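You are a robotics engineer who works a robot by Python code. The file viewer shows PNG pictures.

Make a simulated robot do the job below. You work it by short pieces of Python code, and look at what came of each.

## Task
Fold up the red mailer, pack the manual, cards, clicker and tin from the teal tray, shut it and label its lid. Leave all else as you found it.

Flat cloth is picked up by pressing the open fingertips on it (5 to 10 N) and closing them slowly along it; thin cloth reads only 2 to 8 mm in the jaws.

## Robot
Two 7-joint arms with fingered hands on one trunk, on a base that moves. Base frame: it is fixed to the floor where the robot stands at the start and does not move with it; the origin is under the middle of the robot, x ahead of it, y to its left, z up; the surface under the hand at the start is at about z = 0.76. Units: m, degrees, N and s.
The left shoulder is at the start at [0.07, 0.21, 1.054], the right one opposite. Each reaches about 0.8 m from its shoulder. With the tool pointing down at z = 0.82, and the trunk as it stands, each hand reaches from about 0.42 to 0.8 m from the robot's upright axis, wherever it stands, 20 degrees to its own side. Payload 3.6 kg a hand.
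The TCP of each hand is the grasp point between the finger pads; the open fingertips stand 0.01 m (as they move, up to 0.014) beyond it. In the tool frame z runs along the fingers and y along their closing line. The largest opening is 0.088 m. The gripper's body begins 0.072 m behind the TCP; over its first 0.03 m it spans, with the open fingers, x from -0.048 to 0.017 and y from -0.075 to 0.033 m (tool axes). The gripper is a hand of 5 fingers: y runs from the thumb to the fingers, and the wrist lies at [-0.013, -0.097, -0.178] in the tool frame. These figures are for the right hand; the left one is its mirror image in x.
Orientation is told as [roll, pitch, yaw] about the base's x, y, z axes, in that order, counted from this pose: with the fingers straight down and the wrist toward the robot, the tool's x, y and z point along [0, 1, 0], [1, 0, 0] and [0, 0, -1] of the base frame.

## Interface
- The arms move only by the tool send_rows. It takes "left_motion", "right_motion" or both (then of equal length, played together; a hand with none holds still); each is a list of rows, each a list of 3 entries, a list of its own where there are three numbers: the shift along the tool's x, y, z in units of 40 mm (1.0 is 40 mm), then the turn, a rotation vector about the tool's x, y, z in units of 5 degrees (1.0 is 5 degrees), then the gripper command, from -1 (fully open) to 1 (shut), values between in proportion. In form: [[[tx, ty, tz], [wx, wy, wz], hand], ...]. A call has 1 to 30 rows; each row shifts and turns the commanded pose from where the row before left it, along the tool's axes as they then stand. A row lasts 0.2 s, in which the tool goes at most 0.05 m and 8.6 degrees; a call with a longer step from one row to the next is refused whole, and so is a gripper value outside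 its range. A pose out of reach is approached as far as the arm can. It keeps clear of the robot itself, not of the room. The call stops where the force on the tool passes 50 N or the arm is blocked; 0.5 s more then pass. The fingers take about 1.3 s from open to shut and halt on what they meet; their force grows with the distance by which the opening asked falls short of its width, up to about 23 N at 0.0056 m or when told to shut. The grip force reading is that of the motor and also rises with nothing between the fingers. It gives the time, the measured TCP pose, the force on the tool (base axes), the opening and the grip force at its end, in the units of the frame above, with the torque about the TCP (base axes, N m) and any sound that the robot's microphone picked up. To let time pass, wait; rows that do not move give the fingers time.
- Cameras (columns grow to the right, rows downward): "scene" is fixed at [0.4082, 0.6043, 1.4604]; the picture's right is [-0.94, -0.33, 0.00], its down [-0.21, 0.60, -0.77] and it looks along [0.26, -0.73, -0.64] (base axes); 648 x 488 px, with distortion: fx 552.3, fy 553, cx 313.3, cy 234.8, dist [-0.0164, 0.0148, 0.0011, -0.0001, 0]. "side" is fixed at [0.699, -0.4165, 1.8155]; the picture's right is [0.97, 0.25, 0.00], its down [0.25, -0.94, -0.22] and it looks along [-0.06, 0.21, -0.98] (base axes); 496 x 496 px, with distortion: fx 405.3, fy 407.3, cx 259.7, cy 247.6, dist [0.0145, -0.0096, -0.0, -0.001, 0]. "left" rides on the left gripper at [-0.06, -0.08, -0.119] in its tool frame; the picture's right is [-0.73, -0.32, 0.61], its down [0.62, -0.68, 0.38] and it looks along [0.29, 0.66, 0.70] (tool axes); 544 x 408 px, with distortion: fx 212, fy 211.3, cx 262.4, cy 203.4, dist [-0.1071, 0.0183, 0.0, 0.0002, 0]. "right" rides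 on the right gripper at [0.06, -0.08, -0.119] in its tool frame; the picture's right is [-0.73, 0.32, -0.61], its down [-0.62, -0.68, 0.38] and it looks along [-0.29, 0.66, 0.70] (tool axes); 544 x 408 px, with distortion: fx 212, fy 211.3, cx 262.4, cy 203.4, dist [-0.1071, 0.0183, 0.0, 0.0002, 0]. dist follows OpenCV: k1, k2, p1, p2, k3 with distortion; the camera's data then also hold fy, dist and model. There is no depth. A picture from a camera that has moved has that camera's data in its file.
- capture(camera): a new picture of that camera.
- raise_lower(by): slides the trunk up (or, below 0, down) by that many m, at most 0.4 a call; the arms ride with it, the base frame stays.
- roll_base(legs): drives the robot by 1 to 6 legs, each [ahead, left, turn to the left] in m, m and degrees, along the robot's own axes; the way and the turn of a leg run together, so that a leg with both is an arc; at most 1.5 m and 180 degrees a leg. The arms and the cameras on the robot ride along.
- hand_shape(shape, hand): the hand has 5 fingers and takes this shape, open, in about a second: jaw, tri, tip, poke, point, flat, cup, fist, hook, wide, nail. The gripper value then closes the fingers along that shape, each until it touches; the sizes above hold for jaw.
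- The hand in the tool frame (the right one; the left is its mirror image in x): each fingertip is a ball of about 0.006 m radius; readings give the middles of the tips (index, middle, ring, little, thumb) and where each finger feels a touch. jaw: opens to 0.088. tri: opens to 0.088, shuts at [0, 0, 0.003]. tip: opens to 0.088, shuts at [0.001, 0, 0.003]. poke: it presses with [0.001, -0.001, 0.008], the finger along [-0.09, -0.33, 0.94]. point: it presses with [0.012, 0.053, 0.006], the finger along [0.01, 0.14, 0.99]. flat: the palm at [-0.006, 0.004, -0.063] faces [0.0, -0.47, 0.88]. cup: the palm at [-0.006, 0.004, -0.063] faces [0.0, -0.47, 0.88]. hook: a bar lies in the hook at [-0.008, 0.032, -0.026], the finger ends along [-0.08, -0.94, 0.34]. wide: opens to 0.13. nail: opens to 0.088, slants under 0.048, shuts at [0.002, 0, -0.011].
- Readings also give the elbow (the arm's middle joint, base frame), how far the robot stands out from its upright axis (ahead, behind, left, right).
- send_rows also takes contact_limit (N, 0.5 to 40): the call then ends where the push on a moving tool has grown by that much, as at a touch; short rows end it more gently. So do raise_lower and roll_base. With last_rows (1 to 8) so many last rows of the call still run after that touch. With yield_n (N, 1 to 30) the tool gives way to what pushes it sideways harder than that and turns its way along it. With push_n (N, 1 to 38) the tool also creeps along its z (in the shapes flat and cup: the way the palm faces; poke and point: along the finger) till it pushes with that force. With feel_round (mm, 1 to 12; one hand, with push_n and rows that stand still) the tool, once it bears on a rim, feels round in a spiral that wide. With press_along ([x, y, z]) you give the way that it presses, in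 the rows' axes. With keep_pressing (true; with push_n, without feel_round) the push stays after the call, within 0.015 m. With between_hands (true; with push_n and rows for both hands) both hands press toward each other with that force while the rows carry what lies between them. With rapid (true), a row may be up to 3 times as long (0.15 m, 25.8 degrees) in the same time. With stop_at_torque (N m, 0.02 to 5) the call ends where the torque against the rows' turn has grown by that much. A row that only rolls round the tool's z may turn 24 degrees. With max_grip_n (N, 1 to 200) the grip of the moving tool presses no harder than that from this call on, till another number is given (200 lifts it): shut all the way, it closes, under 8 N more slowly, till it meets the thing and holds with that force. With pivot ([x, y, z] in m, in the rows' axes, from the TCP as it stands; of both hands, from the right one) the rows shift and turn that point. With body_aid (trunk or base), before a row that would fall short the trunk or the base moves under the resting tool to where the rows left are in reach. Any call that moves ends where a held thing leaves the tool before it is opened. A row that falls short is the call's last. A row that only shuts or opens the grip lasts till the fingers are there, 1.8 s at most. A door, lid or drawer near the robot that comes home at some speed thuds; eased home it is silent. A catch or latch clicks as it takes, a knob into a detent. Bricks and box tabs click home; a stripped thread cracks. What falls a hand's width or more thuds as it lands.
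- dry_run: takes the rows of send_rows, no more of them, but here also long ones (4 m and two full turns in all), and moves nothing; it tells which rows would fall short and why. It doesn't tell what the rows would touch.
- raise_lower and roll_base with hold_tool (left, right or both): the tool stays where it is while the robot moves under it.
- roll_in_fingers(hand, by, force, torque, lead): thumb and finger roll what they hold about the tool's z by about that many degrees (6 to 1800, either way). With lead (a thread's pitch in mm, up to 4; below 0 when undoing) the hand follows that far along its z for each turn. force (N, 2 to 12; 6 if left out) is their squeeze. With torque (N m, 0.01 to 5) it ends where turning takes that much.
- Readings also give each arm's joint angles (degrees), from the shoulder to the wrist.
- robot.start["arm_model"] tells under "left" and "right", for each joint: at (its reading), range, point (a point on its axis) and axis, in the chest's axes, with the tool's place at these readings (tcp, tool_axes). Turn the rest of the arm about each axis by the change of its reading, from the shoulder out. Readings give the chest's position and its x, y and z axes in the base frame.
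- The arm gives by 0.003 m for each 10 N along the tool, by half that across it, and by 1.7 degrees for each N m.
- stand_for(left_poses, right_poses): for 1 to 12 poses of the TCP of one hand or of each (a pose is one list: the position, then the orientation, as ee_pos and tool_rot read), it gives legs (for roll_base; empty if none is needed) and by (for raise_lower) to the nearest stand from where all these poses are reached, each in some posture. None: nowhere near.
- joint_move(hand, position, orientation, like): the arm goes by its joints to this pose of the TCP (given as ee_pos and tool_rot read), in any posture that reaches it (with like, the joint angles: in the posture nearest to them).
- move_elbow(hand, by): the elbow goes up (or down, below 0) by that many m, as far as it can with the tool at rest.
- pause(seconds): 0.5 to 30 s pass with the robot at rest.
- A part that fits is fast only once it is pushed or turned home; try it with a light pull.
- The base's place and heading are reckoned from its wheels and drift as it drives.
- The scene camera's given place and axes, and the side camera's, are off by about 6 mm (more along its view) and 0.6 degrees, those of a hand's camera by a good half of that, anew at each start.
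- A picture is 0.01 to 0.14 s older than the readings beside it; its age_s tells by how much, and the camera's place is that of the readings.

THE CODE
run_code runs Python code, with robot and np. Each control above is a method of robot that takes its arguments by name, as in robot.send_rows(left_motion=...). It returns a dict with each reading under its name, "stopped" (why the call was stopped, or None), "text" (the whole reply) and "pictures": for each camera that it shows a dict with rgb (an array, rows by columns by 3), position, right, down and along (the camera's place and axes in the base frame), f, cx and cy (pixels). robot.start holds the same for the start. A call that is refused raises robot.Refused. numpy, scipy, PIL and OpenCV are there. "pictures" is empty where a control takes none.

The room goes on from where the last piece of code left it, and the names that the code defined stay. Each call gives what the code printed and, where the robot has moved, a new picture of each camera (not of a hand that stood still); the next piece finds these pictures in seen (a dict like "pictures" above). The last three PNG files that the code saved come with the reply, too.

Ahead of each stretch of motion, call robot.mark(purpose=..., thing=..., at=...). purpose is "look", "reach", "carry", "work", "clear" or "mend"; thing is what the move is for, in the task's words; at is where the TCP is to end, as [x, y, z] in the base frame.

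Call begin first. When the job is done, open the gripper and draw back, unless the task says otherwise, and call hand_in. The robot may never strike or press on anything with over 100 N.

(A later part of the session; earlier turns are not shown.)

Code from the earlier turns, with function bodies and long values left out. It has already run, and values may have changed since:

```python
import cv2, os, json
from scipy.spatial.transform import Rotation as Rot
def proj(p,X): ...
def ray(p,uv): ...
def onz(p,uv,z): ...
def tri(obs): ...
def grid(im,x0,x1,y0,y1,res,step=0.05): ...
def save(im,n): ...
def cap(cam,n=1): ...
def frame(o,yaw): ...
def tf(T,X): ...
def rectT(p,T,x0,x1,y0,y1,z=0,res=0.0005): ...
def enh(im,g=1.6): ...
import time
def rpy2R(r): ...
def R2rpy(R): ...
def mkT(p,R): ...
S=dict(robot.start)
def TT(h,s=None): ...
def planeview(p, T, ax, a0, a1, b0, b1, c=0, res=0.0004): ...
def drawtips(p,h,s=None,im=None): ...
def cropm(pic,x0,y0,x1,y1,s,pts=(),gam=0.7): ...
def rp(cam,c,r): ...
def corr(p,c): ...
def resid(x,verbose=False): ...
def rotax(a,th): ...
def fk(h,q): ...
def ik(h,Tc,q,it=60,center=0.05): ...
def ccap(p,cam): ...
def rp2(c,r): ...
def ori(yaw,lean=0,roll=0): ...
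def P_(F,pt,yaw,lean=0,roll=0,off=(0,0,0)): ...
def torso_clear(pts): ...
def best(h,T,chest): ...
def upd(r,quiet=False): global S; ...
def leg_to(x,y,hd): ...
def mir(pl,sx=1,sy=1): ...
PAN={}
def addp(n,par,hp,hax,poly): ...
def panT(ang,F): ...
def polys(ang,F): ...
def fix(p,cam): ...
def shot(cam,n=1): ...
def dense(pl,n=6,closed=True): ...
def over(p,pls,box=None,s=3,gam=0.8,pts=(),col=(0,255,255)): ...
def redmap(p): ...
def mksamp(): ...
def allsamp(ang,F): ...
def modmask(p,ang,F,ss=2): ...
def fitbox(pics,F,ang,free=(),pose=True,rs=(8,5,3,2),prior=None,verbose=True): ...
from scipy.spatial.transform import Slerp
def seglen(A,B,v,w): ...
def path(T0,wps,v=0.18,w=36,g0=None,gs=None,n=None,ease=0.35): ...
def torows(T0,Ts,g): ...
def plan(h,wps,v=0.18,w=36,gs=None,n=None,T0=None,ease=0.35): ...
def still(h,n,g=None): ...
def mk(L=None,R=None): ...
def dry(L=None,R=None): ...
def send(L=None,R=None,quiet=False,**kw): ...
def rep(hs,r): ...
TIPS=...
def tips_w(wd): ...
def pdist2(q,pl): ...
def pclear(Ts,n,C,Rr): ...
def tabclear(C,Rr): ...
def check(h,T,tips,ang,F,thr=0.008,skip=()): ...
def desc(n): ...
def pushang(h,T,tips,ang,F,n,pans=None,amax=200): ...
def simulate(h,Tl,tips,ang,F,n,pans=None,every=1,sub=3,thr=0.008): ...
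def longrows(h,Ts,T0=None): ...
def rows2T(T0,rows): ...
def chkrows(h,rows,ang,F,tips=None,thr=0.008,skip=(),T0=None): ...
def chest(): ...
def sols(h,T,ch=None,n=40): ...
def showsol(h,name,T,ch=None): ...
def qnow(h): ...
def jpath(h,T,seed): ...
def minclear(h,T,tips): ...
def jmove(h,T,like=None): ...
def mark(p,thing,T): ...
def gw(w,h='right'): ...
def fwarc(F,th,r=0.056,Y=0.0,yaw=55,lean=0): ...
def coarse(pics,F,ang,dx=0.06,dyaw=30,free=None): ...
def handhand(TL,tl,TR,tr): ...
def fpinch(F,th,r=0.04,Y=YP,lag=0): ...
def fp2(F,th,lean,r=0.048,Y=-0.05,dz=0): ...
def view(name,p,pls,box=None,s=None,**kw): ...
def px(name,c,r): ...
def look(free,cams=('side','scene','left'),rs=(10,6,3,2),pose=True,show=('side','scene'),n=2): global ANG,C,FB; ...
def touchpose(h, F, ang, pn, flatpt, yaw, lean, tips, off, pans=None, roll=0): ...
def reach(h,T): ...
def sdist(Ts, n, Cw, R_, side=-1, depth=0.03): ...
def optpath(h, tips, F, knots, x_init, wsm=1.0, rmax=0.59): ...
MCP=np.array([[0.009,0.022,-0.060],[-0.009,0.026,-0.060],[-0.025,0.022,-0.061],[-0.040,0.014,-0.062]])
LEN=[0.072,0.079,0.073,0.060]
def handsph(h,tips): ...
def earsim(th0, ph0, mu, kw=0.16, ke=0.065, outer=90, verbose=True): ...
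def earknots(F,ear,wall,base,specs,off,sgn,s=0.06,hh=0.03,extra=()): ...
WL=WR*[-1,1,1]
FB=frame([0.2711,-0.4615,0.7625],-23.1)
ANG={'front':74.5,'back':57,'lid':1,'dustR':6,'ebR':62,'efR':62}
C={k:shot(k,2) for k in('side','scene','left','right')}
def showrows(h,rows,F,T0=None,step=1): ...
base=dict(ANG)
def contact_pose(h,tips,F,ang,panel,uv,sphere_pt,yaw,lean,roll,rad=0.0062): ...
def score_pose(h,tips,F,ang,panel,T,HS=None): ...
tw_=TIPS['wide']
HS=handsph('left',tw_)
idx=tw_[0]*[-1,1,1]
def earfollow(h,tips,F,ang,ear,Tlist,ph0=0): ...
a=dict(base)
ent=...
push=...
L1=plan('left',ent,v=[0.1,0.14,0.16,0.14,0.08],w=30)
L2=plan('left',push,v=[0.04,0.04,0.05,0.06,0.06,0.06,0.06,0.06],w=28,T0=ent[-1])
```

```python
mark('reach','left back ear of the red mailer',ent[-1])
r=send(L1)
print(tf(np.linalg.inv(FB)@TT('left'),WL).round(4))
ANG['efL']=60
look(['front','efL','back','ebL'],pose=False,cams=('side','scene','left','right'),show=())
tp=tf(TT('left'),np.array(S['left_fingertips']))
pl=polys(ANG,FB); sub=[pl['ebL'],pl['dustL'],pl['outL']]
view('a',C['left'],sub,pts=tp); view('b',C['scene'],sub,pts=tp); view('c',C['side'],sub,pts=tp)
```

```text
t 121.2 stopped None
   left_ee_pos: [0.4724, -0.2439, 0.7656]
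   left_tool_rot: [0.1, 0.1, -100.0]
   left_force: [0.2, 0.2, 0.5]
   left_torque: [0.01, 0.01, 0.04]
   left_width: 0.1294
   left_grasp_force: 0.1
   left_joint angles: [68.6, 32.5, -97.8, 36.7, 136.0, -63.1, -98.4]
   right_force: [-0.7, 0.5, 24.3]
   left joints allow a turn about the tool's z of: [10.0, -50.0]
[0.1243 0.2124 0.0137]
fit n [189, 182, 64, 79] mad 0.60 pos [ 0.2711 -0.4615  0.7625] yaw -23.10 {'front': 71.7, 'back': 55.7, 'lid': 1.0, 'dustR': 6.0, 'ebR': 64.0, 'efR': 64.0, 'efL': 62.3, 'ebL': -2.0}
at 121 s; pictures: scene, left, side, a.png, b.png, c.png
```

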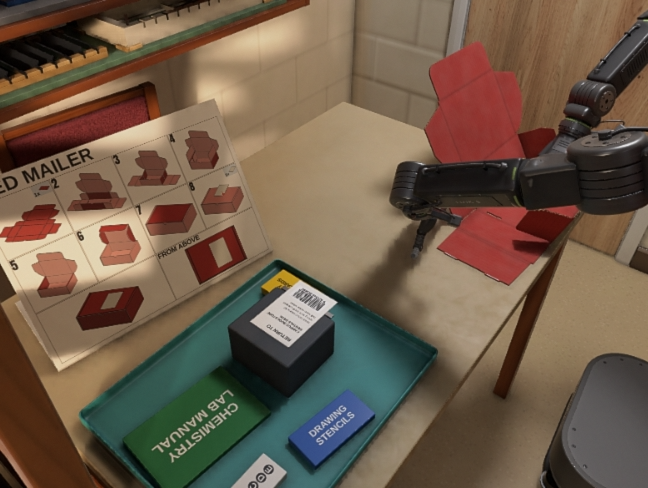

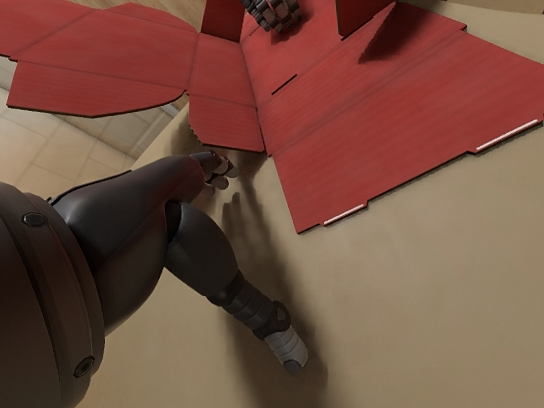

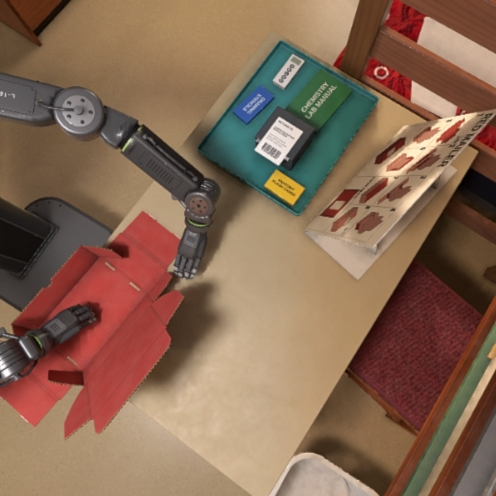

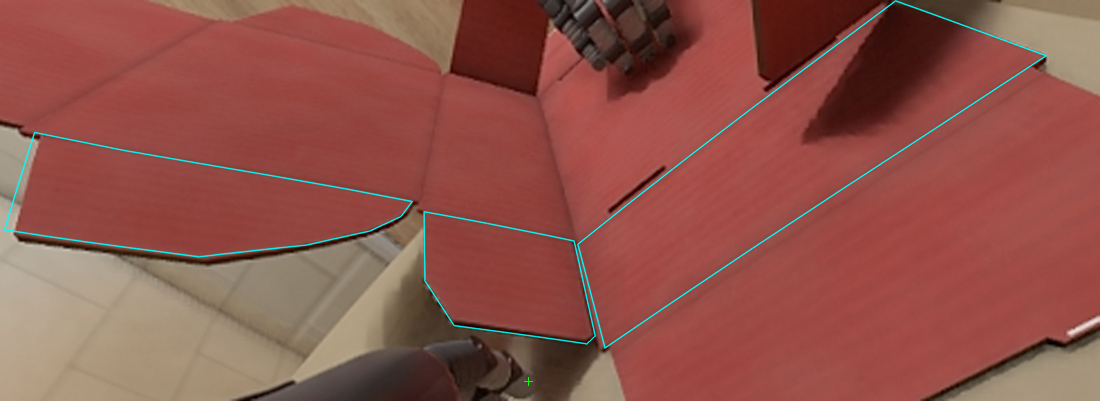

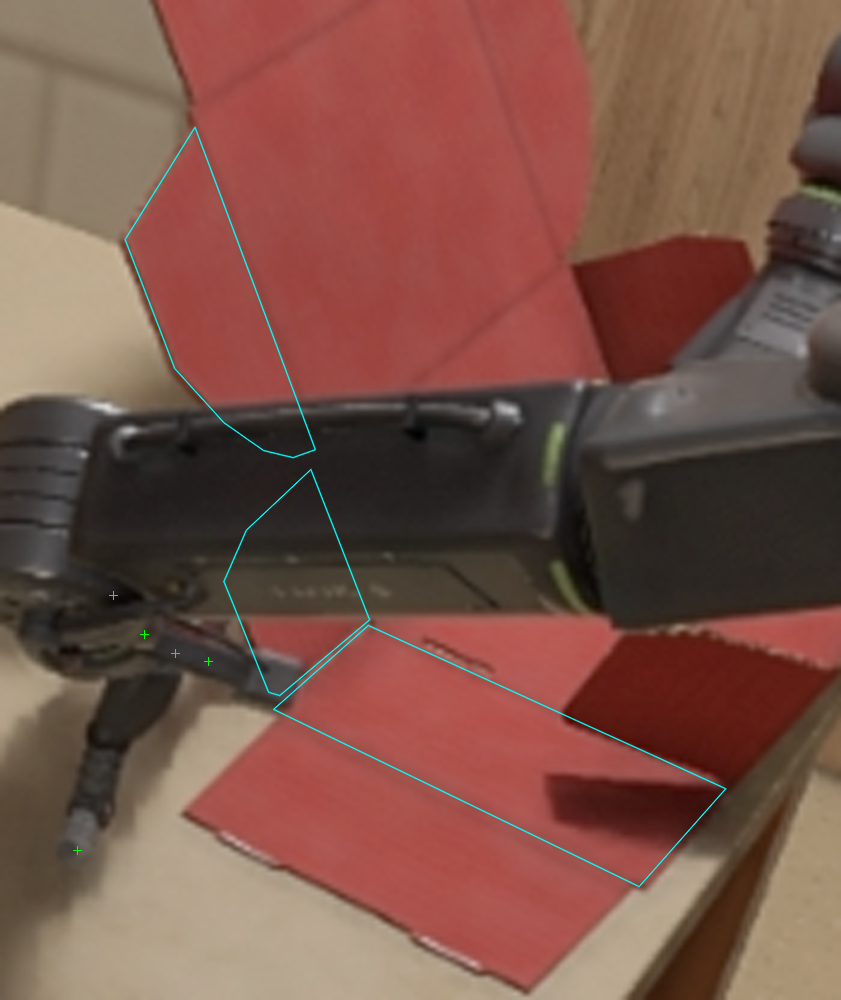

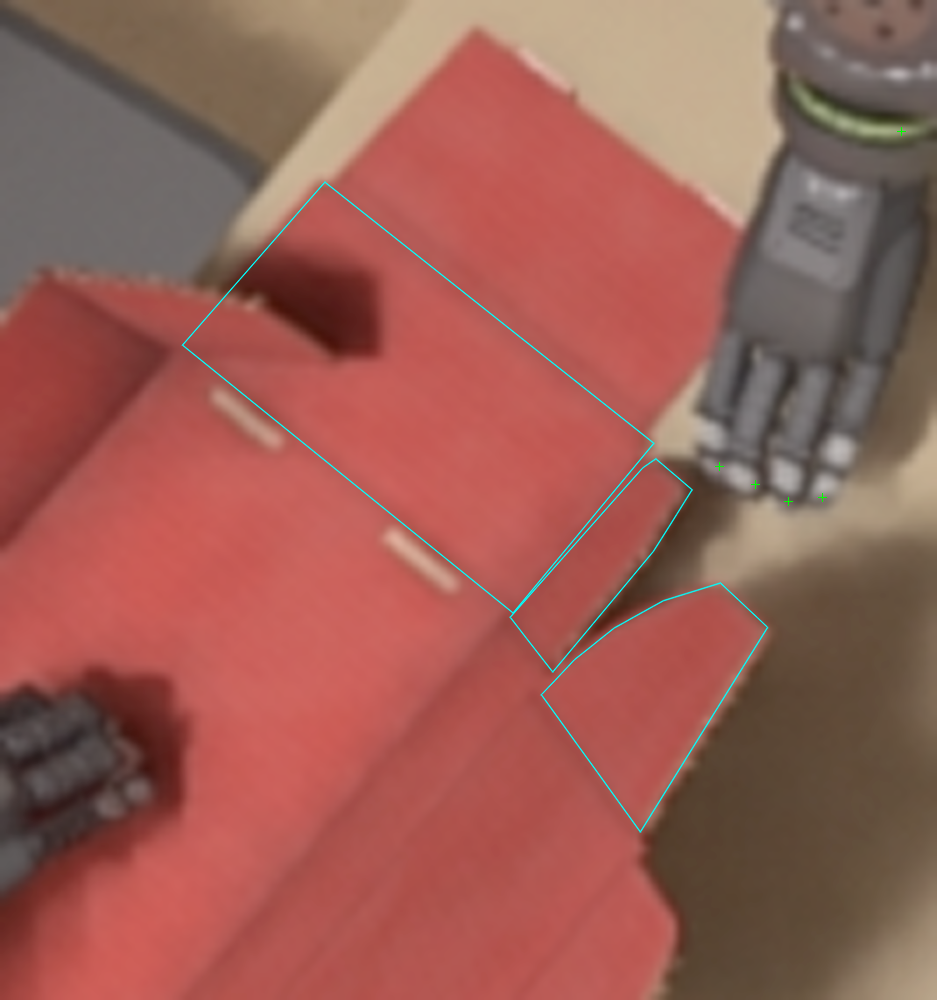

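```python
L2=plan('left',push,v=[0.04,0.04,0.05,0.06,0.06,0.06,0.06,0.06],w=28)
mark('work','left back ear of the red mailer',push[-1])
r=send(L2)
ANG['ebL']=125
look(['back','ebL'],pose=False,cams=('side','scene','left','right'),show=('side','right'))
```

```text
t 125.3 stopped None
   left_ee_pos: [0.3417, -0.3326, 0.8063]
   left_tool_rot: [0.1, 0.3, -78.2]
   left_force: [0.2, 0.9, -0.2]
   left_torque: [0.04, -0.02, -0.02]
   left_width: 0.1294
   left_grasp_force: 0.0
   left_touch: [[-0.0083, 0.0758, -0.0089], -, -, -, -]
   left_joint angles: [92.3, 44.9, -129.1, 101.3, 90.6, -16.5, -10.0]
   right_force: [-0.3, 1.3, 24.4]
   left joints allow a turn about the tool's z of: [0.0, 0.0]
fit n [216, 273, 70, 73] mad 0.45 pos [ 0.2711 -0.4615  0.7625] yaw -23.10 {'front': 71.7, 'back': 51.9, 'lid': 1.0, 'dustR': 6.0, 'ebR': 64.0, 'efR': 64.0, 'efL': 62.3, 'ebL': 124.9}
at 125 s; pictures: scene, left, side, a.png, b.png
```

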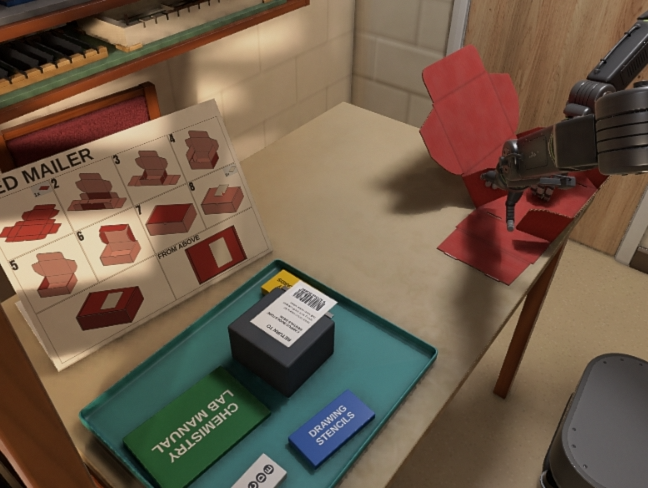

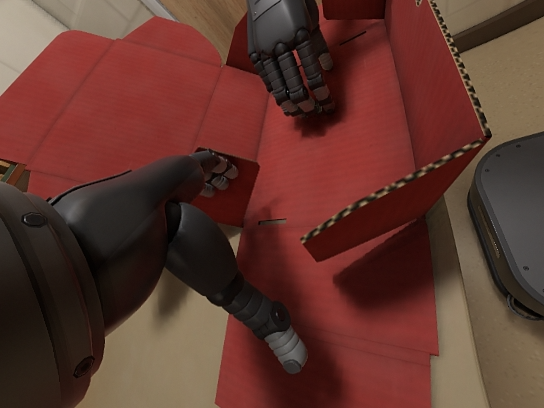

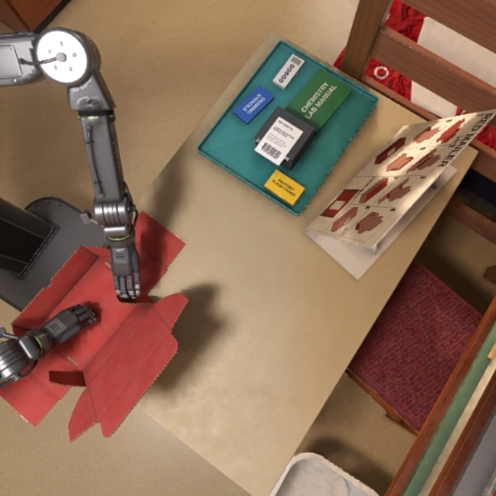

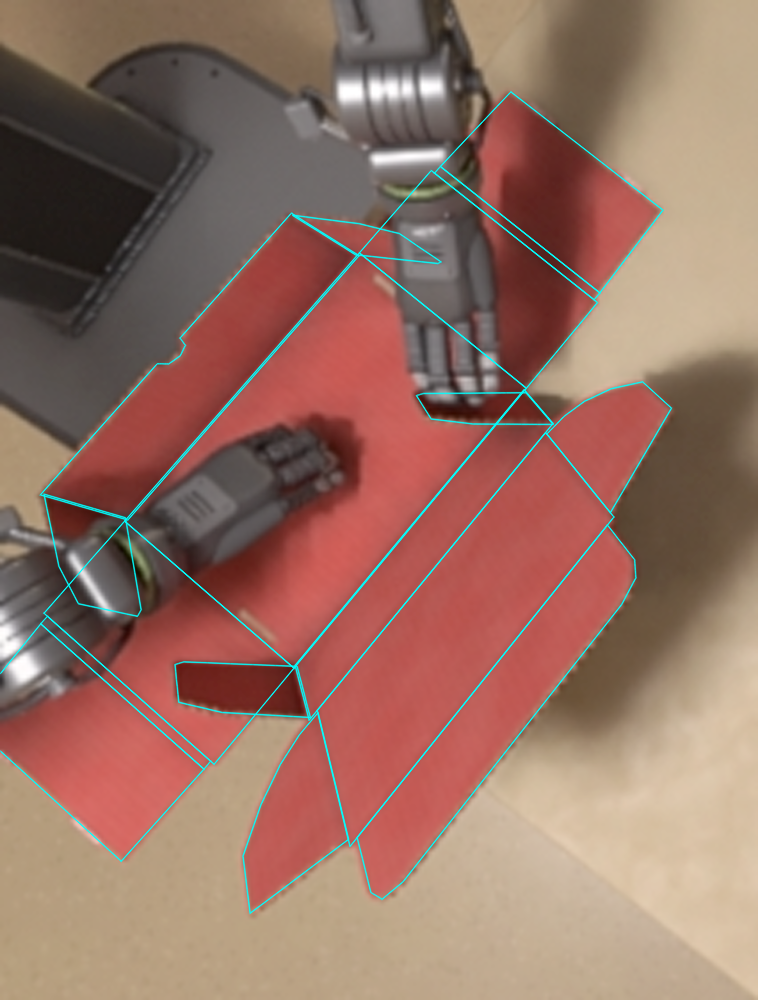

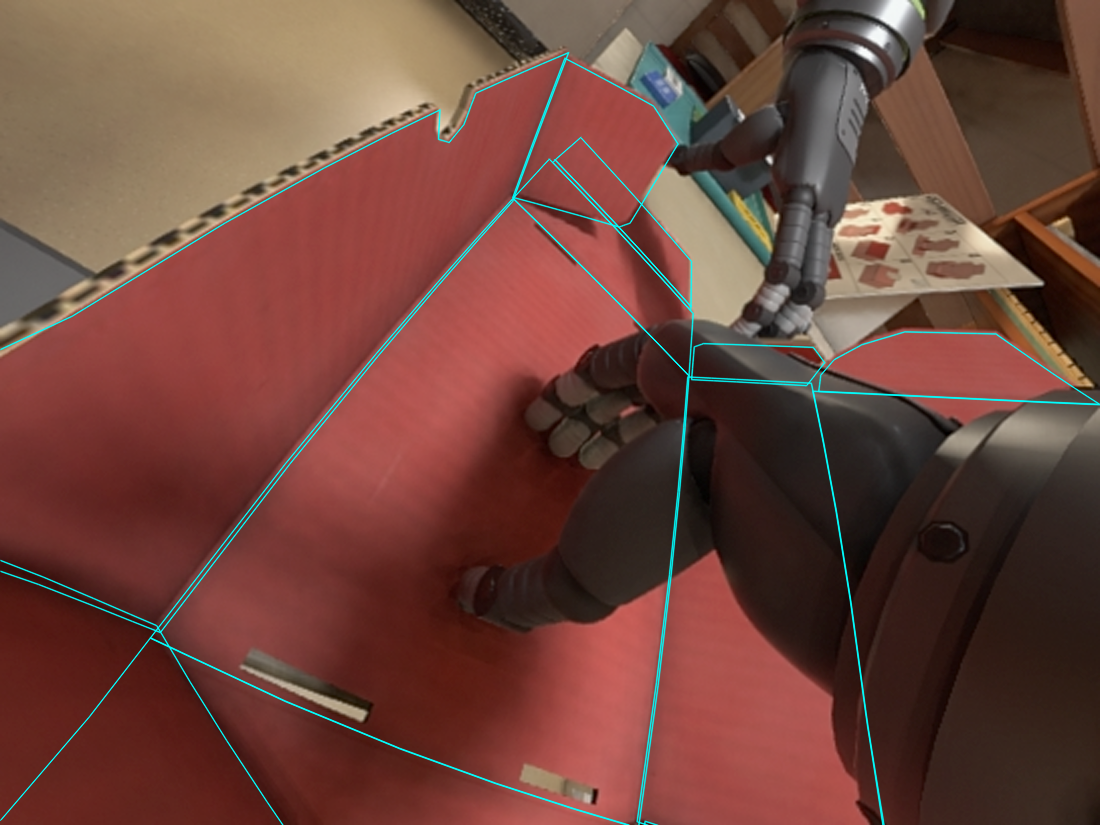

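```python
print(MCP,LEN)
C_,R_,N_=handsph('left',TIPS['wide']); Cw=tf(TT('left'),C_)
def drawsph(p,Cw,R_,box,s):
    im=cv2.resize(p['rgb'][box[1]:box[3],box[0]:box[2]],None,fx=s,fy=s,interpolation=cv2.INTER_CUBIC).copy()
    u=proj(p,Cw); d=(Cw-np.array(p['position']))@np.array(p['along'])
    for (x,y),r,dd,c in zip(u,R_,d,Cw):
        e=np.cross(c-np.array(p['position']),[0,0,1.]); e/=np.linalg.norm(e); rr=np.linalg.norm(proj(p,(c+e*r)[None])[0]-[x,y])
        if np.isfinite(x) and np.isfinite(rr): cv2.circle(im,(int((x-box[0]+.5)*s),int((y-box[1]+.5)*s)),int(rr*s),(0,255,255),1,cv2.LINE_AA)
    return im
bx=(320,0,460,180); s=5
im1=drawsph(C['right'],Cw,R_,bx,s); im0=cv2.resize(C['right']['rgb'][bx[1]:bx[3],bx[0]:bx[2]],None,fx=s,fy=s,interpolation=cv2.INTER_CUBIC)
save(np.hstack([im0,im1]),'a.png')
im1=drawsph(C['left'],Cw,R_,(0,0,544,408),2); save(im1,'b.png')
print(tf(np.linalg.inv(TT('left')),np.array(C['right']['position'])))
```

```text
[[ 0.009  0.022 -0.06 ]
 [-0.009  0.026 -0.06 ]
 [-0.025  0.022 -0.061]
 [-0.04   0.014 -0.062]] [0.072, 0.079, 0.073, 0.06]
[-0.2256  0.1628 -0.0832]
at 125 s; pictures: a.png, b.png
```

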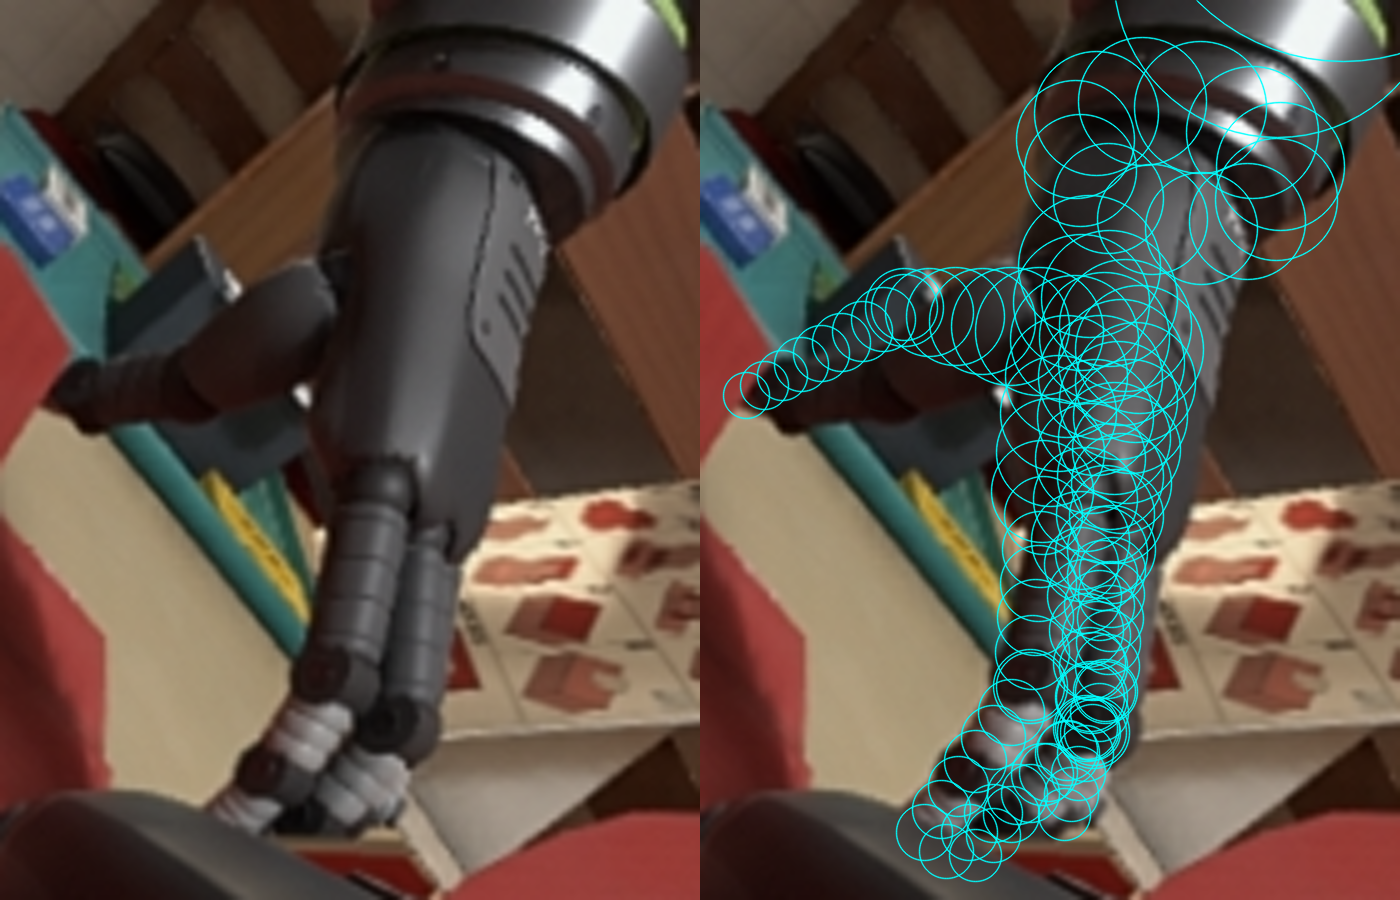

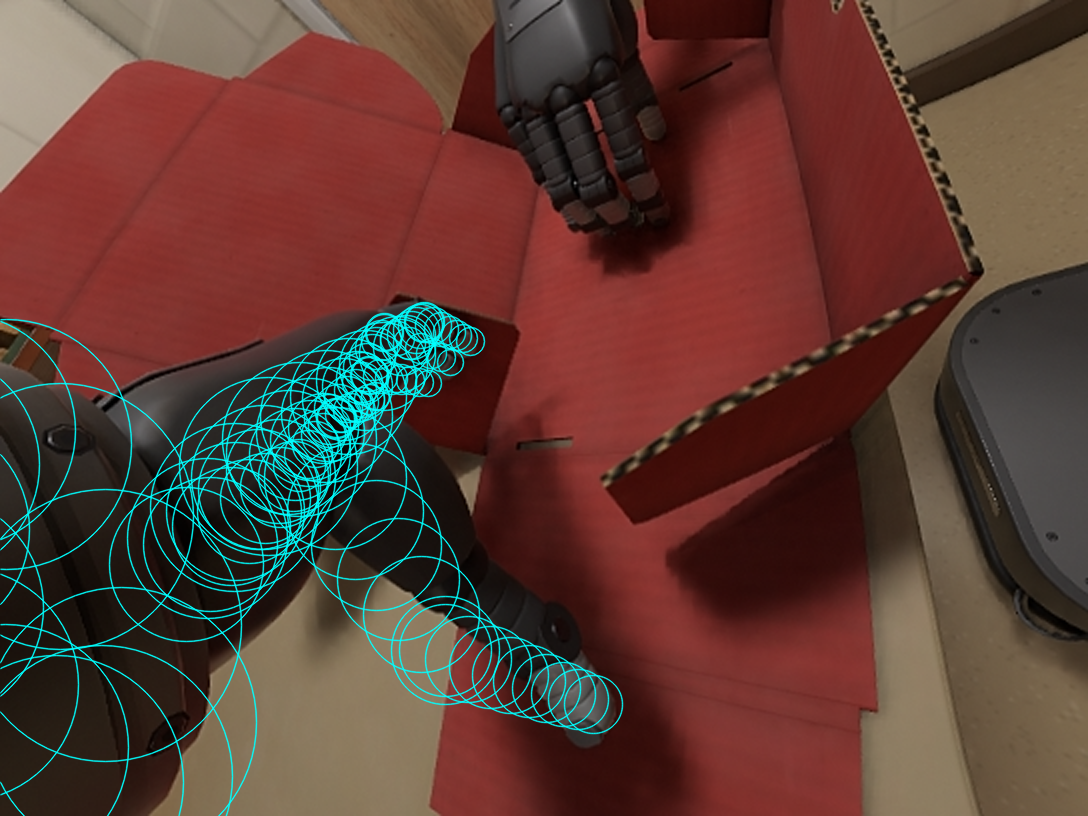

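```python
iT=np.linalg.inv(TT('left'))
prs={'base':((318,312),(368,452)),'thick':((268,338),(408,500)),'mcp':((185,385),(462,577)),'ip':((88,385),(548,632))}
for k,(ur,ul) in prs.items():
    a=(320+ur[0]/5-0.5,ur[1]/5-0.5); b=(ul[0]/2-0.5,ul[1]/2-0.5)
    try:
        X=tri([(C['right'],a),(C['left'],b)])
    except Exception as e:
        X=tri([C['right'],C['left']],[a,b])
    print(k,X if isinstance(X,tuple) else '', tf(iT,X[0] if isinstance(X,tuple) else X).round(4))
# side view of left hand on the plane x=0 (y to the right, z down)
Tpl=TT('left')@mkT([0,0,0],np.array([[0,0,-1],[1,0,0],[0,-1,0.]]))
```

```text
base (array([ 0.3275, -0.3114,  0.8815]), [array([ 0.1, -0. ]), array([0.3, 0.1])]) [-0.0095 -0.024  -0.075 ]
thick (array([ 0.3293, -0.3051,  0.8707]), [array([ 0.1, -0. ]), array([0.2, 0.1])]) [-0.0064 -0.0298 -0.0642]
mcp (array([ 0.3344, -0.2932,  0.8508]), [array([0.9, 0. ]), array([2.3, 0.6])]) [ 0.001  -0.0403 -0.0443]
ip (array([ 0.326 , -0.2797,  0.8326]), [array([1.4, 0.4]), array([4. , 0.9])]) [-0.0046 -0.0551 -0.026 ]
at 125 s; pictures: none, as the robot has not moved
```

```python
handsph_old=handsph
def handsph(h,tips):
    C=[];Rr=[];Nm=[]
    def capz(a,b,ra,rb,n,nm):
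        for t in np.linspace(0,1,n): C.append(np.array(a)*(1-t)+np.array(b)*t); Rr.append(ra*(1-t)+rb*t); Nm.append(nm)
    pn=np.array([0,-0.47,0.88]); pn/=np.linalg.norm(pn); pu=np.array([0,pn[2],-pn[1]]); p0=np.array([0,0.004,-0.063])
    for i,nm in enumerate(('index','middle','ring','little')):
        d=tips[i]-MCP[i]; L=np.linalg.norm(d); Lf=max(LEN[i],L+0.0005); bul=np.sqrt(max((Lf/2)**2-(L/2)**2,0))*0.85
        nrm=np.array([0,d[2],-d[1]])/np.linalg.norm(d[1:]); pip=MCP[i]+d*0.5+nrm*bul
        capz(MCP[i],pip,0.008,0.0075,7,nm+'P'); capz(pip,tips[i],0.007,0.0062,8,nm)
    for x,u1 in ((0.007,0.014),(-0.002,0.017),(-0.011,0.017),(-0.02,0.015),(-0.029,0.011),(-0.037,0.006)):
        capz(p0+[x,0,0]+pu*u1-pn*0.011,p0+[x*0.75-0.004,0,0]-pu*0.045-pn*0.013,0.011,0.013,11,'palm')
    flat=tips[4][1]>0.02
    cmc=np.array([0.012,-0.018,-0.082]) if flat else np.array([0.004,-0.022,-0.078]); d=tips[4]-cmc; L=np.linalg.norm(d)
    m=cmc+d*0.47+(0 if flat else np.array([0,-d[2],d[1]])/L*-0.001); mm=cmc*0.55+m*0.45
    capz(cmc,mm,0.011,0.0125,4,'thumbP'); capz(mm,m,0.0125,0.009,4,'thumbP'); capz(m,tips[4],0.0078,0.0063,10,'thumb')
    for a in np.radians(np.arange(0,360,30)):
        C.append(np.array([-0.013,-0.048,-0.113])+0.022*(np.cos(a)*np.array([1,0,0])+np.sin(a)*np.array([0,0.797,-0.604]))); Rr.append(0.013); Nm.append('ring0')
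    capz([-0.013,-0.072,-0.145],[-0.013,-0.097,-0.178],0.034,0.048,3,'wrist')
    capz([0.0635,-0.088,-0.127],[0.04,-0.075,-0.13],0.02,0.008,3,'cam')
    C=np.array(C)
    if h=='left': C=C*[-1,1,1]
    return C,np.array(Rr),np.array(Nm)
C_,R_,N_=handsph('left',TIPS['wide']); Cw=tf(TT('left'),C_)
im1=drawsph(C['right'],Cw,R_,bx,5); save(im1,'a.png')
C2_,R2_,N2_=handsph('right',np.array(S['right_fingertips'])); save(drawsph(C['right'],tf(TT('right'),C2_[N2_!='cam']),R2_[N2_!='cam'],(0,0,544,408),2),'b.png')
from scipy.optimize import minimize
def closest2(q,poly):
    P=np.array(poly)[:,:2]; A=P; Bv=np.roll(P,-1,0)-P
    t=np.clip(((q[:,None]-A)*Bv).sum(-1)/(Bv**2).sum(-1),0,1); c=A+t[...,None]*Bv; d=np.linalg.norm(q[:,None]-c,axis=-1); j=d.argmin(1); c=c[np.arange(len(q)),j]
    ins=pdist2(q,poly)<1e-9; c[ins]=q[ins]; return c
def qsim(h,F,ang,dofs,rest,ks,panels,Ts_,Ws,mu=0.5,K=4000.,plat=None,verbose=2,sub=4):
    a=dict(ang); q=np.radians([a[d] for d in dofs]); rest=np.radians(np.array(rest,float)); ks=np.array(ks); out=[]; Cp=None
    chain=set()
    for n in panels:
        m=n
        while m: chain.add(m); m=PAN[m]['par']
    names=[n for n in PAN if n in chain]
    def pT(x):
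        aa=dict(a); aa.update(zip(dofs,np.degrees(x))); T={}
        for n in names:
            p=PAN[n]
            if p['par'] is None: T[n]=F; continue
            R=rotax(p['ax'],np.radians(aa.get(n,0))); T[n]=T[p['par']]@mkT(p['hp']-R@p['hp'],R)
        return T
    seq=[]
    for i in range(len(Ts_)):
        if i==0: seq.append((0,Ts_[0],Ws[0])); continue
        sl=Slerp([0,1],Rot.from_matrix([Ts_[i-1][:3,:3],Ts_[i][:3,:3]]))
        for t in np.arange(1,sub+1)/sub: seq.append((i if t==1 else -1,mkT(Ts_[i-1][:3,3]*(1-t)+Ts_[i][:3,3]*t,sl(t).as_matrix()),Ws[i-1]*(1-t)+Ws[i]*t))
    for i,T,wd in seq:
        Ch,Rh,Nh=handsph(h,tips_w(wd)); Cw=tf(T,Ch)
        if Cp is None: Cp=Cw
        T0=pT(q); con=[]
        for n in panels:
            ql=(Cw-T0[n][:3,3])@T0[n][:3,:3]; c=closest2(ql[:,:2],PAN[n]['poly']); c3=np.c_[c,np.full(len(c),-0.00125)]; d=np.linalg.norm(ql-c3,axis=1)-0.00125-Rh
            for j in np.where(d<0.006)[0]: con.append((n,j))
        Nn=np.zeros(len(con))
        def geo(x):
            Tq=pT(x); pen=[];sl=[];nr=[]
            for n in panels:
                js=[j for m,j in con if m==n]
                if not js: continue
                ql=(Cw[js]-Tq[n][:3,3])@Tq[n][:3,:3]; c=closest2(ql[:,:2],PAN[n]['poly']); c3=np.c_[c,np.full(len(c),-0.00125)]; v=ql-c3; dd=np.linalg.norm(v,axis=1); nn=(v/dd[:,None])@Tq[n][:3,:3].T
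                pen+=list(np.maximum(0.00125+Rh[js]-dd,0)); rel=(tf(Tq[n],c3)-tf(T0[n],c3))-(Cw[js]-Cp[js]); rel-=nn*(rel*nn).sum(1)[:,None]; sl+=list(np.sqrt((rel**2).sum(1)+1e-10)); nr+=list(nn)
            return np.array(pen),np.array(sl),np.array(nr)
        def spring(x):
            d=np.abs(x-rest)
            if plat is None: return (0.5*ks*d**2).sum()
            dy=np.array(plat)/ks; return np.where(d<dy,0.5*ks*d**2,np.array(plat)*(d-dy/2)).sum()
        for it in range(4 if con else 1):
            def E(x):
                e=spring(x)+0.5*0.6*((x-q)**2).sum()*(0 if con else 0)
                if con: pen,sl,_=geo(x); e+=0.5*K*(pen**2).sum()+(mu*Nn*sl).sum()
                return e*1e3
            lim=np.radians(4)
            x=minimize(lambda x:E(x)+1e4*(np.maximum(np.abs(x-q)-lim,0)**2).sum(),q,method='Nelder-Mead',options=dict(xatol=2e-4,fatol=1e-4,initial_simplex=[q]+[q+0.01*e for e in np.eye(len(q))])).x
            if con: Nn=0.4*Nn+0.6*K*geo(x)[0]
        q=x; Cp=Cw
        if i>=0:
            Ff=np.zeros(3); who=''
            if con:
                pen,_,nr=geo(q); Ff=(K*pen[:,None]*nr).sum(0)@F[:3,:3]; who=sorted({(con[k][0],str(Nh[con[k][1]])) for k in np.where(pen>1e-5)[0]})
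            out.append((i,np.degrees(q),Ff,who))
            if verbose>1: print(i,np.degrees(q).round(),'N',Ff.round(1),who)
    if verbose==1: print([tuple(int(v) for v in o[1].round()) for o in out[::max(1,len(out)//6)]],'end',out[-1][1].round(),out[-1][2].round(1),out[-1][3],'maxN %.1f'%max(np.linalg.norm(o[2]) for o in out))
    return out
A2=dict(ANG); A2.update(back=56,ebL=62,efL=62,front=72)
t0=time.time()
Ts_=[P_(FB,p,yw) for p,yw in (([0.058,0.132,0.04],-100),([0.054,0.132,0.03],-100),([0.044,0.131,0.024],-100),([0.032,0.13,0.018],-100),([0.02,0.129,0.013],-100),([0.012,0.128,0.009],-100))]
o=qsim('left',FB,A2,['back','ebL'],[56,62],[0.22,0.1],['ebL'],Ts_,[0.085]*6,sub=5); print(time.time()-t0)
```

```text
0 [57. 66.] N [0.1 0.1 0.1] [('ebL', 'thumbP')]
1 [60. 70.] N [0.1 0.2 0.1] [('ebL', 'thumbP')]
2 [58. 72.] N [-0.   0.2  0. ] [('ebL', 'thumbP')]
3 [56. 67.] N [-0.1  0.1  0.1] [('ebL', 'thumbP')]
4 [56. 62.] N [0. 0. 0.] []
5 [56. 62.] N [0. 0. 0.] []
2.872896909713745
at 125 s; pictures: a.png, b.png
```

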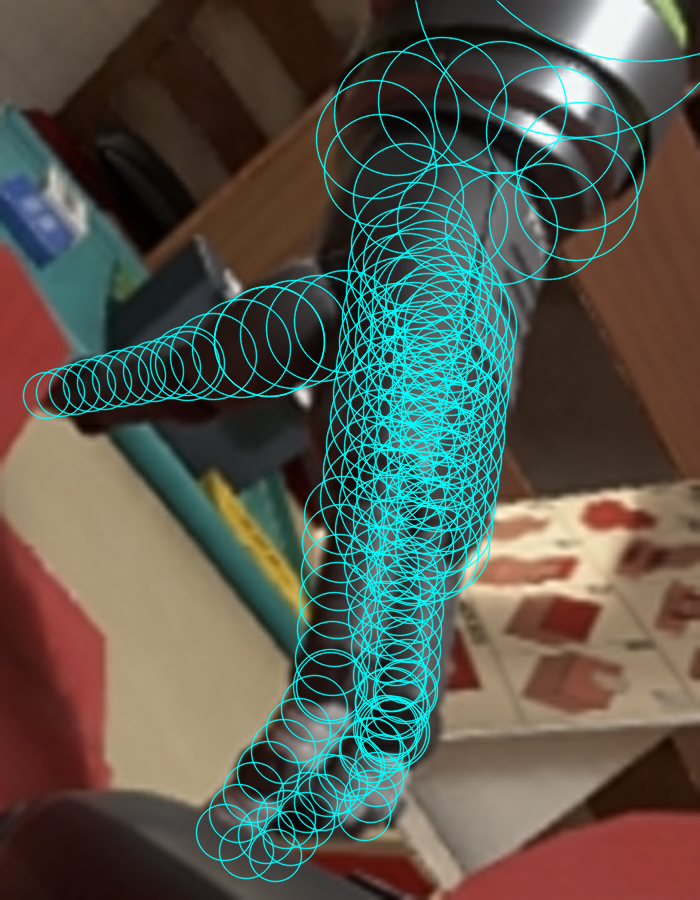

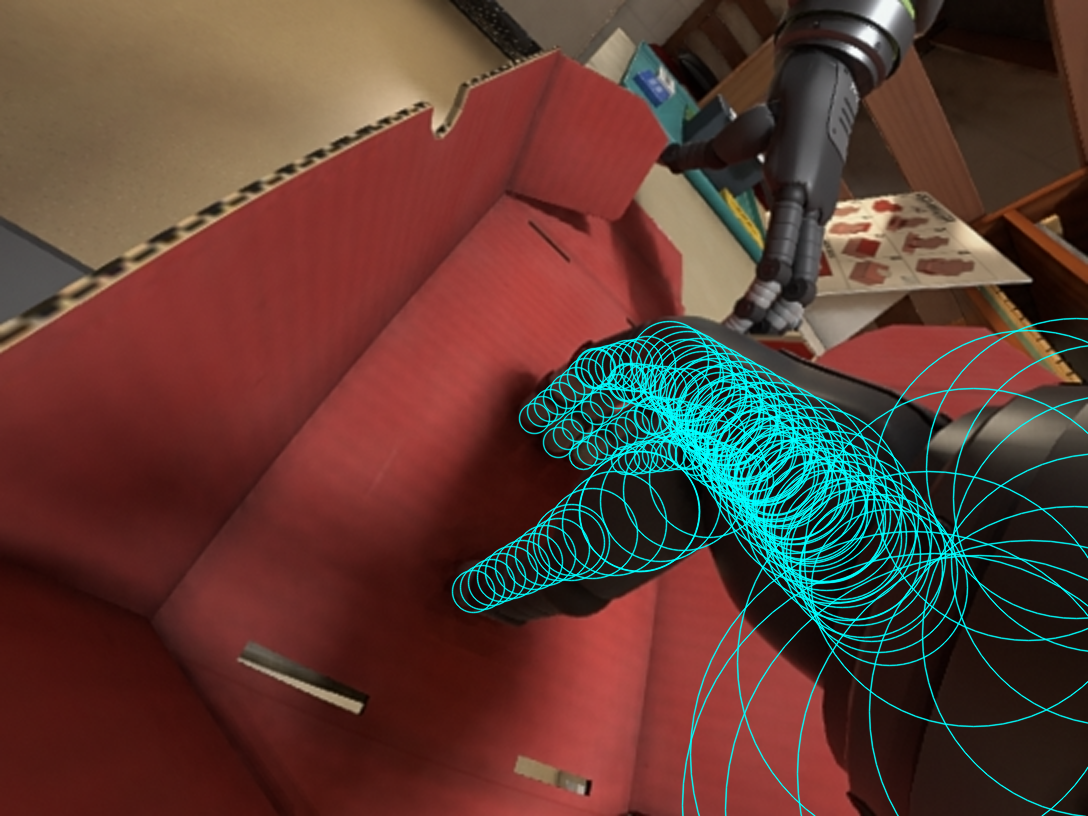

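```python
handsph_new=handsph
def handsph_thick(h,tips):
    C,Rr,Nm=handsph_new(h,tips); C=C.copy(); C[Nm=='palm']+=np.array([0,-0.47,0.88])*0.004; return C,Rr,Nm
def straddle(Xe,yaw,roll,wd,ratio,dY=0,n=7,drop=0.02):
    # the crotch (tool y=-0.012) follows the ear, whose direction matches the yaw
    ph=np.radians(180+yaw); out=[]
    for t in np.linspace(1,0,n):
        X=Xe+ratio*drop*t; Yc=0.1205+(0.088-Xe)/np.tan(ph)
        T=P_(FB,[X,Yc+dY,0.08+drop*t],yaw,0,roll,[0,-0.011,-0.071]); out.append(T)
    tp=tf(np.linalg.inv(FB)@out[-1],tips_w(wd)*[-1,1,1]); dz=0.006-tp[:,2].min()
    out=[mkT(T[:3,3]+[0,0,dz],T[:3,:3]) for T in out]
    pre=[mkT(out[0][:3,3]+FB[:3,:3]@np.array([0,0.035*t,0.012*t]),out[0][:3,:3]) for t in (1,0.5)]
    return pre+out
print(tf(np.linalg.inv(FB)@P_(FB,[0,0,0],-90,0,10),[0,0,-0.07]))
t0=time.time()
for yaw,Xe,roll in ((-100,0.015,0),(-90,0.015,0),(-80,0.015,0),(-100,0.005,0),(-90,0.025,0)):
    for hs in (handsph_new,handsph_thick):
        handsph=hs; Ts_=straddle(Xe,yaw,roll,0.055,2.8)
        print(yaw,Xe,roll,hs.__name__,end=' ')
        o=qsim('left',FB,A2,['back','ebL'],[56,62],[0.22,0.1],['ebL','back'],Ts_,[0.055]*len(Ts_),sub=4,mu=0.6,verbose=1)
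handsph=handsph_new
print(time.time()-t0)
```

```text
[-0.0122 -0.      0.0689]
-100 0.015 0 handsph [(56, 62), (56, 62), (58, 78), (64, 78), (64, 79), (61, 81), (64, 81), (70, 80), (65, 74)] end [65. 74.] [-0.2  0.3  0.1] [('ebL', 'thumbP')] maxN 4.3
-100 0.015 0 handsph_thick [(56, 62), (56, 62), (58, 78), (64, 78), (64, 79), (68, 80), (75, 80), (81, 80), (86, 80)] end [86. 80.] [-0.1  0.   1. ] [('ebL', 'palm'), ('ebL', 'thumbP')] maxN 3.6
-90 0.015 0 handsph [(56, 62), (56, 73), (52, 91), (58, 91), (64, 91), (65, 91), (68, 91), (74, 91), (79, 90)] end [79. 90.] [-0.3  0.2  1.1] [('ebL', 'palm'), ('ebL', 'thumbP')] maxN 2.1
-90 0.015 0 handsph_thick [(56, 62), (56, 73), (52, 91), (58, 91), (64, 91), (70, 91), (76, 91), (81, 91), (86, 90)] end [86. 90.] [-0.1  0.3  1.2] [('ebL', 'palm'), ('ebL', 'thumbP')] maxN 1.5
-80 0.015 0 handsph [(55, 68), (51, 87), (46, 101), (52, 101), (58, 101), (64, 101), (68, 101), (74, 100), (79, 99)] end [79. 99.] [-0.6  0.2  1.2] [('ebL', 'palm'), ('ebL', 'thumbP')] maxN 14.5
-80 0.015 0 handsph_thick [(55, 68), (51, 87), (47, 101), (53, 101), (59, 101), (65, 101), (72, 101), (79, 100), (85, 100)] end [ 85. 100.] [-0.3  0.2  2.8] [('ebL', 'palm'), ('ebL', 'thumbP')] maxN 26.4
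-100 0.005 0 handsph [(56, 62), (56, 64), (57, 78), (63, 78), (61, 79), (59, 77), (58, 74), (56, 62), (56, 62)] end [56. 62.] [0. 0. 0.]  maxN 0.4
-100 0.005 0 handsph_thick [(56, 62), (56, 64), (57, 78), (63, 78), (64, 79), (67, 79), (74, 79), (80, 79), (67, 65)] end [67. 65.] [0. 0. 0.] [] maxN 6.2
-90 0.025 0 handsph [(52, 62), (49, 74), (43, 91), (49, 91), (55, 91), (61, 91), (67, 91), (73, 91), (80, 91)] end [80. 91.] [0.1 0.6 1.1] [('ebL', 'palm'), ('ebL', 'thumbP')] maxN 4.9
-90 0.025 0 handsph_thick [(52, 62), (49, 74), (44, 91), (50, 91), (56, 90), (62, 90), (69, 90), (75, 90), (82, 89)] end [82. 89.] [-1.7 -2.8 38.4] [('ebL', 'palm'), ('ebL', 'thumbP')] maxN 63.6
50.0091290473938
at 125 s; pictures: none, as the robot has not moved
```

```python
def straddle(Xe,yaw,r0,r1,wd,ratio,dY=0,n=7,drop=0.02,phi=None):
    ph=np.radians(180+yaw if phi is None else phi); out=[]
    for t in np.linspace(1,0,n):
        X=Xe+ratio*drop*t; Yc=0.1205+(0.088-Xe)/np.tan(ph)
        T=P_(FB,[X,Yc+dY,0.08+drop*t],yaw,0,r1+(r0-r1)*t,[0,-0.011,-0.071]); out.append(T)
    tp=tf(np.linalg.inv(FB)@out[-1],tips_w(wd)*[-1,1,1]); dz=0.006-tp[:,2].min()
    out=[mkT(T[:3,3]+[0,0,dz],T[:3,:3]) for T in out]
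    pre=[mkT(out[0][:3,3]+FB[:3,:3]@np.array([-0.012*t,0.03*t,0.012*t]),out[0][:3,:3]) for t in (1,0.5)]
    return pre+out
t0=time.time()
for yaw,Xe,r0,r1,ratio in ((-90,0.016,-8,8,2.6),(-90,0.022,-8,8,2.6),(-90,0.028,-8,8,2.6),(-90,0.022,-8,12,2.4),(-90,0.028,-8,14,2.4)):
    for hs in (handsph_new,handsph_thick):
        handsph=hs; Ts_=straddle(Xe,yaw,r0,r1,0.06,ratio,drop=0.018)
        print(yaw,Xe,r0,r1,hs.__name__[-5:],end=' ')
        o=qsim('left',FB,A2,['back','ebL'],[56,62],[0.22,0.1],['ebL','back'],Ts_,[0.06]*len(Ts_),sub=4,mu=0.7,verbose=1)
handsph=handsph_new
print(time.time()-t0)
```

```text
-90 0.016 -8 8 ndsph [(56, 62), (49, 76), (48, 90), (53, 90), (58, 90), (63, 90), (67, 90), (70, 90), (68, 86)] end [68. 86.] [-0.3  0.3  0.3] [('ebL', 'palm'), ('ebL', 'thumbP')] maxN 1.7
-90 0.016 -8 8 thick [(56, 62), (49, 76), (45, 89), (50, 89), (55, 89), (61, 89), (66, 89), (71, 88), (77, 88)] end [77. 88.] [-8.   4.1 20.6] [('ebL', 'palm'), ('ebL', 'thumbP')] maxN 165.3
-90 0.022 -8 8 ndsph [(56, 62), (49, 78), (51, 90), (56, 90), (61, 90), (66, 90), (70, 90), (72, 90), (75, 90)] end [75. 90.] [-0.1  0.5  0.2] [('ebL', 'palm'), ('ebL', 'thumbP')] maxN 0.8
-90 0.022 -8 8 thick [(56, 62), (49, 78), (52, 90), (57, 90), (63, 90), (68, 90), (74, 90), (79, 90), (83, 90)] end [83. 90.] [-0.2  0.6  0.7] [('ebL', 'palm'), ('ebL', 'thumbP')] maxN 31.5
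-90 0.028 -8 8 ndsph [(56, 64), (56, 77), (51, 90), (55, 91), (60, 91), (65, 91), (70, 91), (73, 90), (77, 90)] end [77. 90.] [-0.   0.6  0.4] [('ebL', 'palm'), ('ebL', 'thumbP')] maxN 1.7
-90 0.028 -8 8 thick [(56, 64), (56, 77), (51, 90), (56, 90), (61, 90), (67, 90), (72, 90), (78, 90), (84, 90)] end [84. 90.] [-0.4  2.   4.1] [('ebL', 'palm'), ('ebL', 'thumbP')] maxN 47.3
-90 0.022 -8 12 ndsph [(56, 62), (49, 77), (49, 90), (54, 91), (59, 91), (64, 90), (68, 91), (72, 90), (73, 90)] end [73. 90.] [-0.1  0.6  0.2] [('ebL', 'palm'), ('ebL', 'thumbP')] maxN 3.0
-90 0.022 -8 12 thick [(56, 62), (49, 77), (53, 90), (59, 90), (64, 90), (69, 90), (74, 90), (79, 90), (83, 90)] end [83. 90.] [-0.1  0.6  0.7] [('ebL', 'palm'), ('ebL', 'thumbP')] maxN 30.9
-90 0.028 -8 14 ndsph [(55, 64), (52, 79), (52, 90), (57, 91), (61, 91), (66, 91), (70, 91), (74, 91), (76, 91)] end [76. 91.] [-0.1  0.7  0.5] [('ebL', 'palm'), ('ebL', 'thumbP')] maxN 0.8
-90 0.028 -8 14 thick [(55, 64), (52, 79), (52, 90), (57, 90), (62, 90), (68, 90), (73, 90), (78, 90), (83, 90)] end [83. 90.] [-1.1  3.1  6. ] [('ebL', 'palm'), ('ebL', 'thumbP')] maxN 59.6
57.427074670791626
at 125 s; pictures: none, as the robot has not moved
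```

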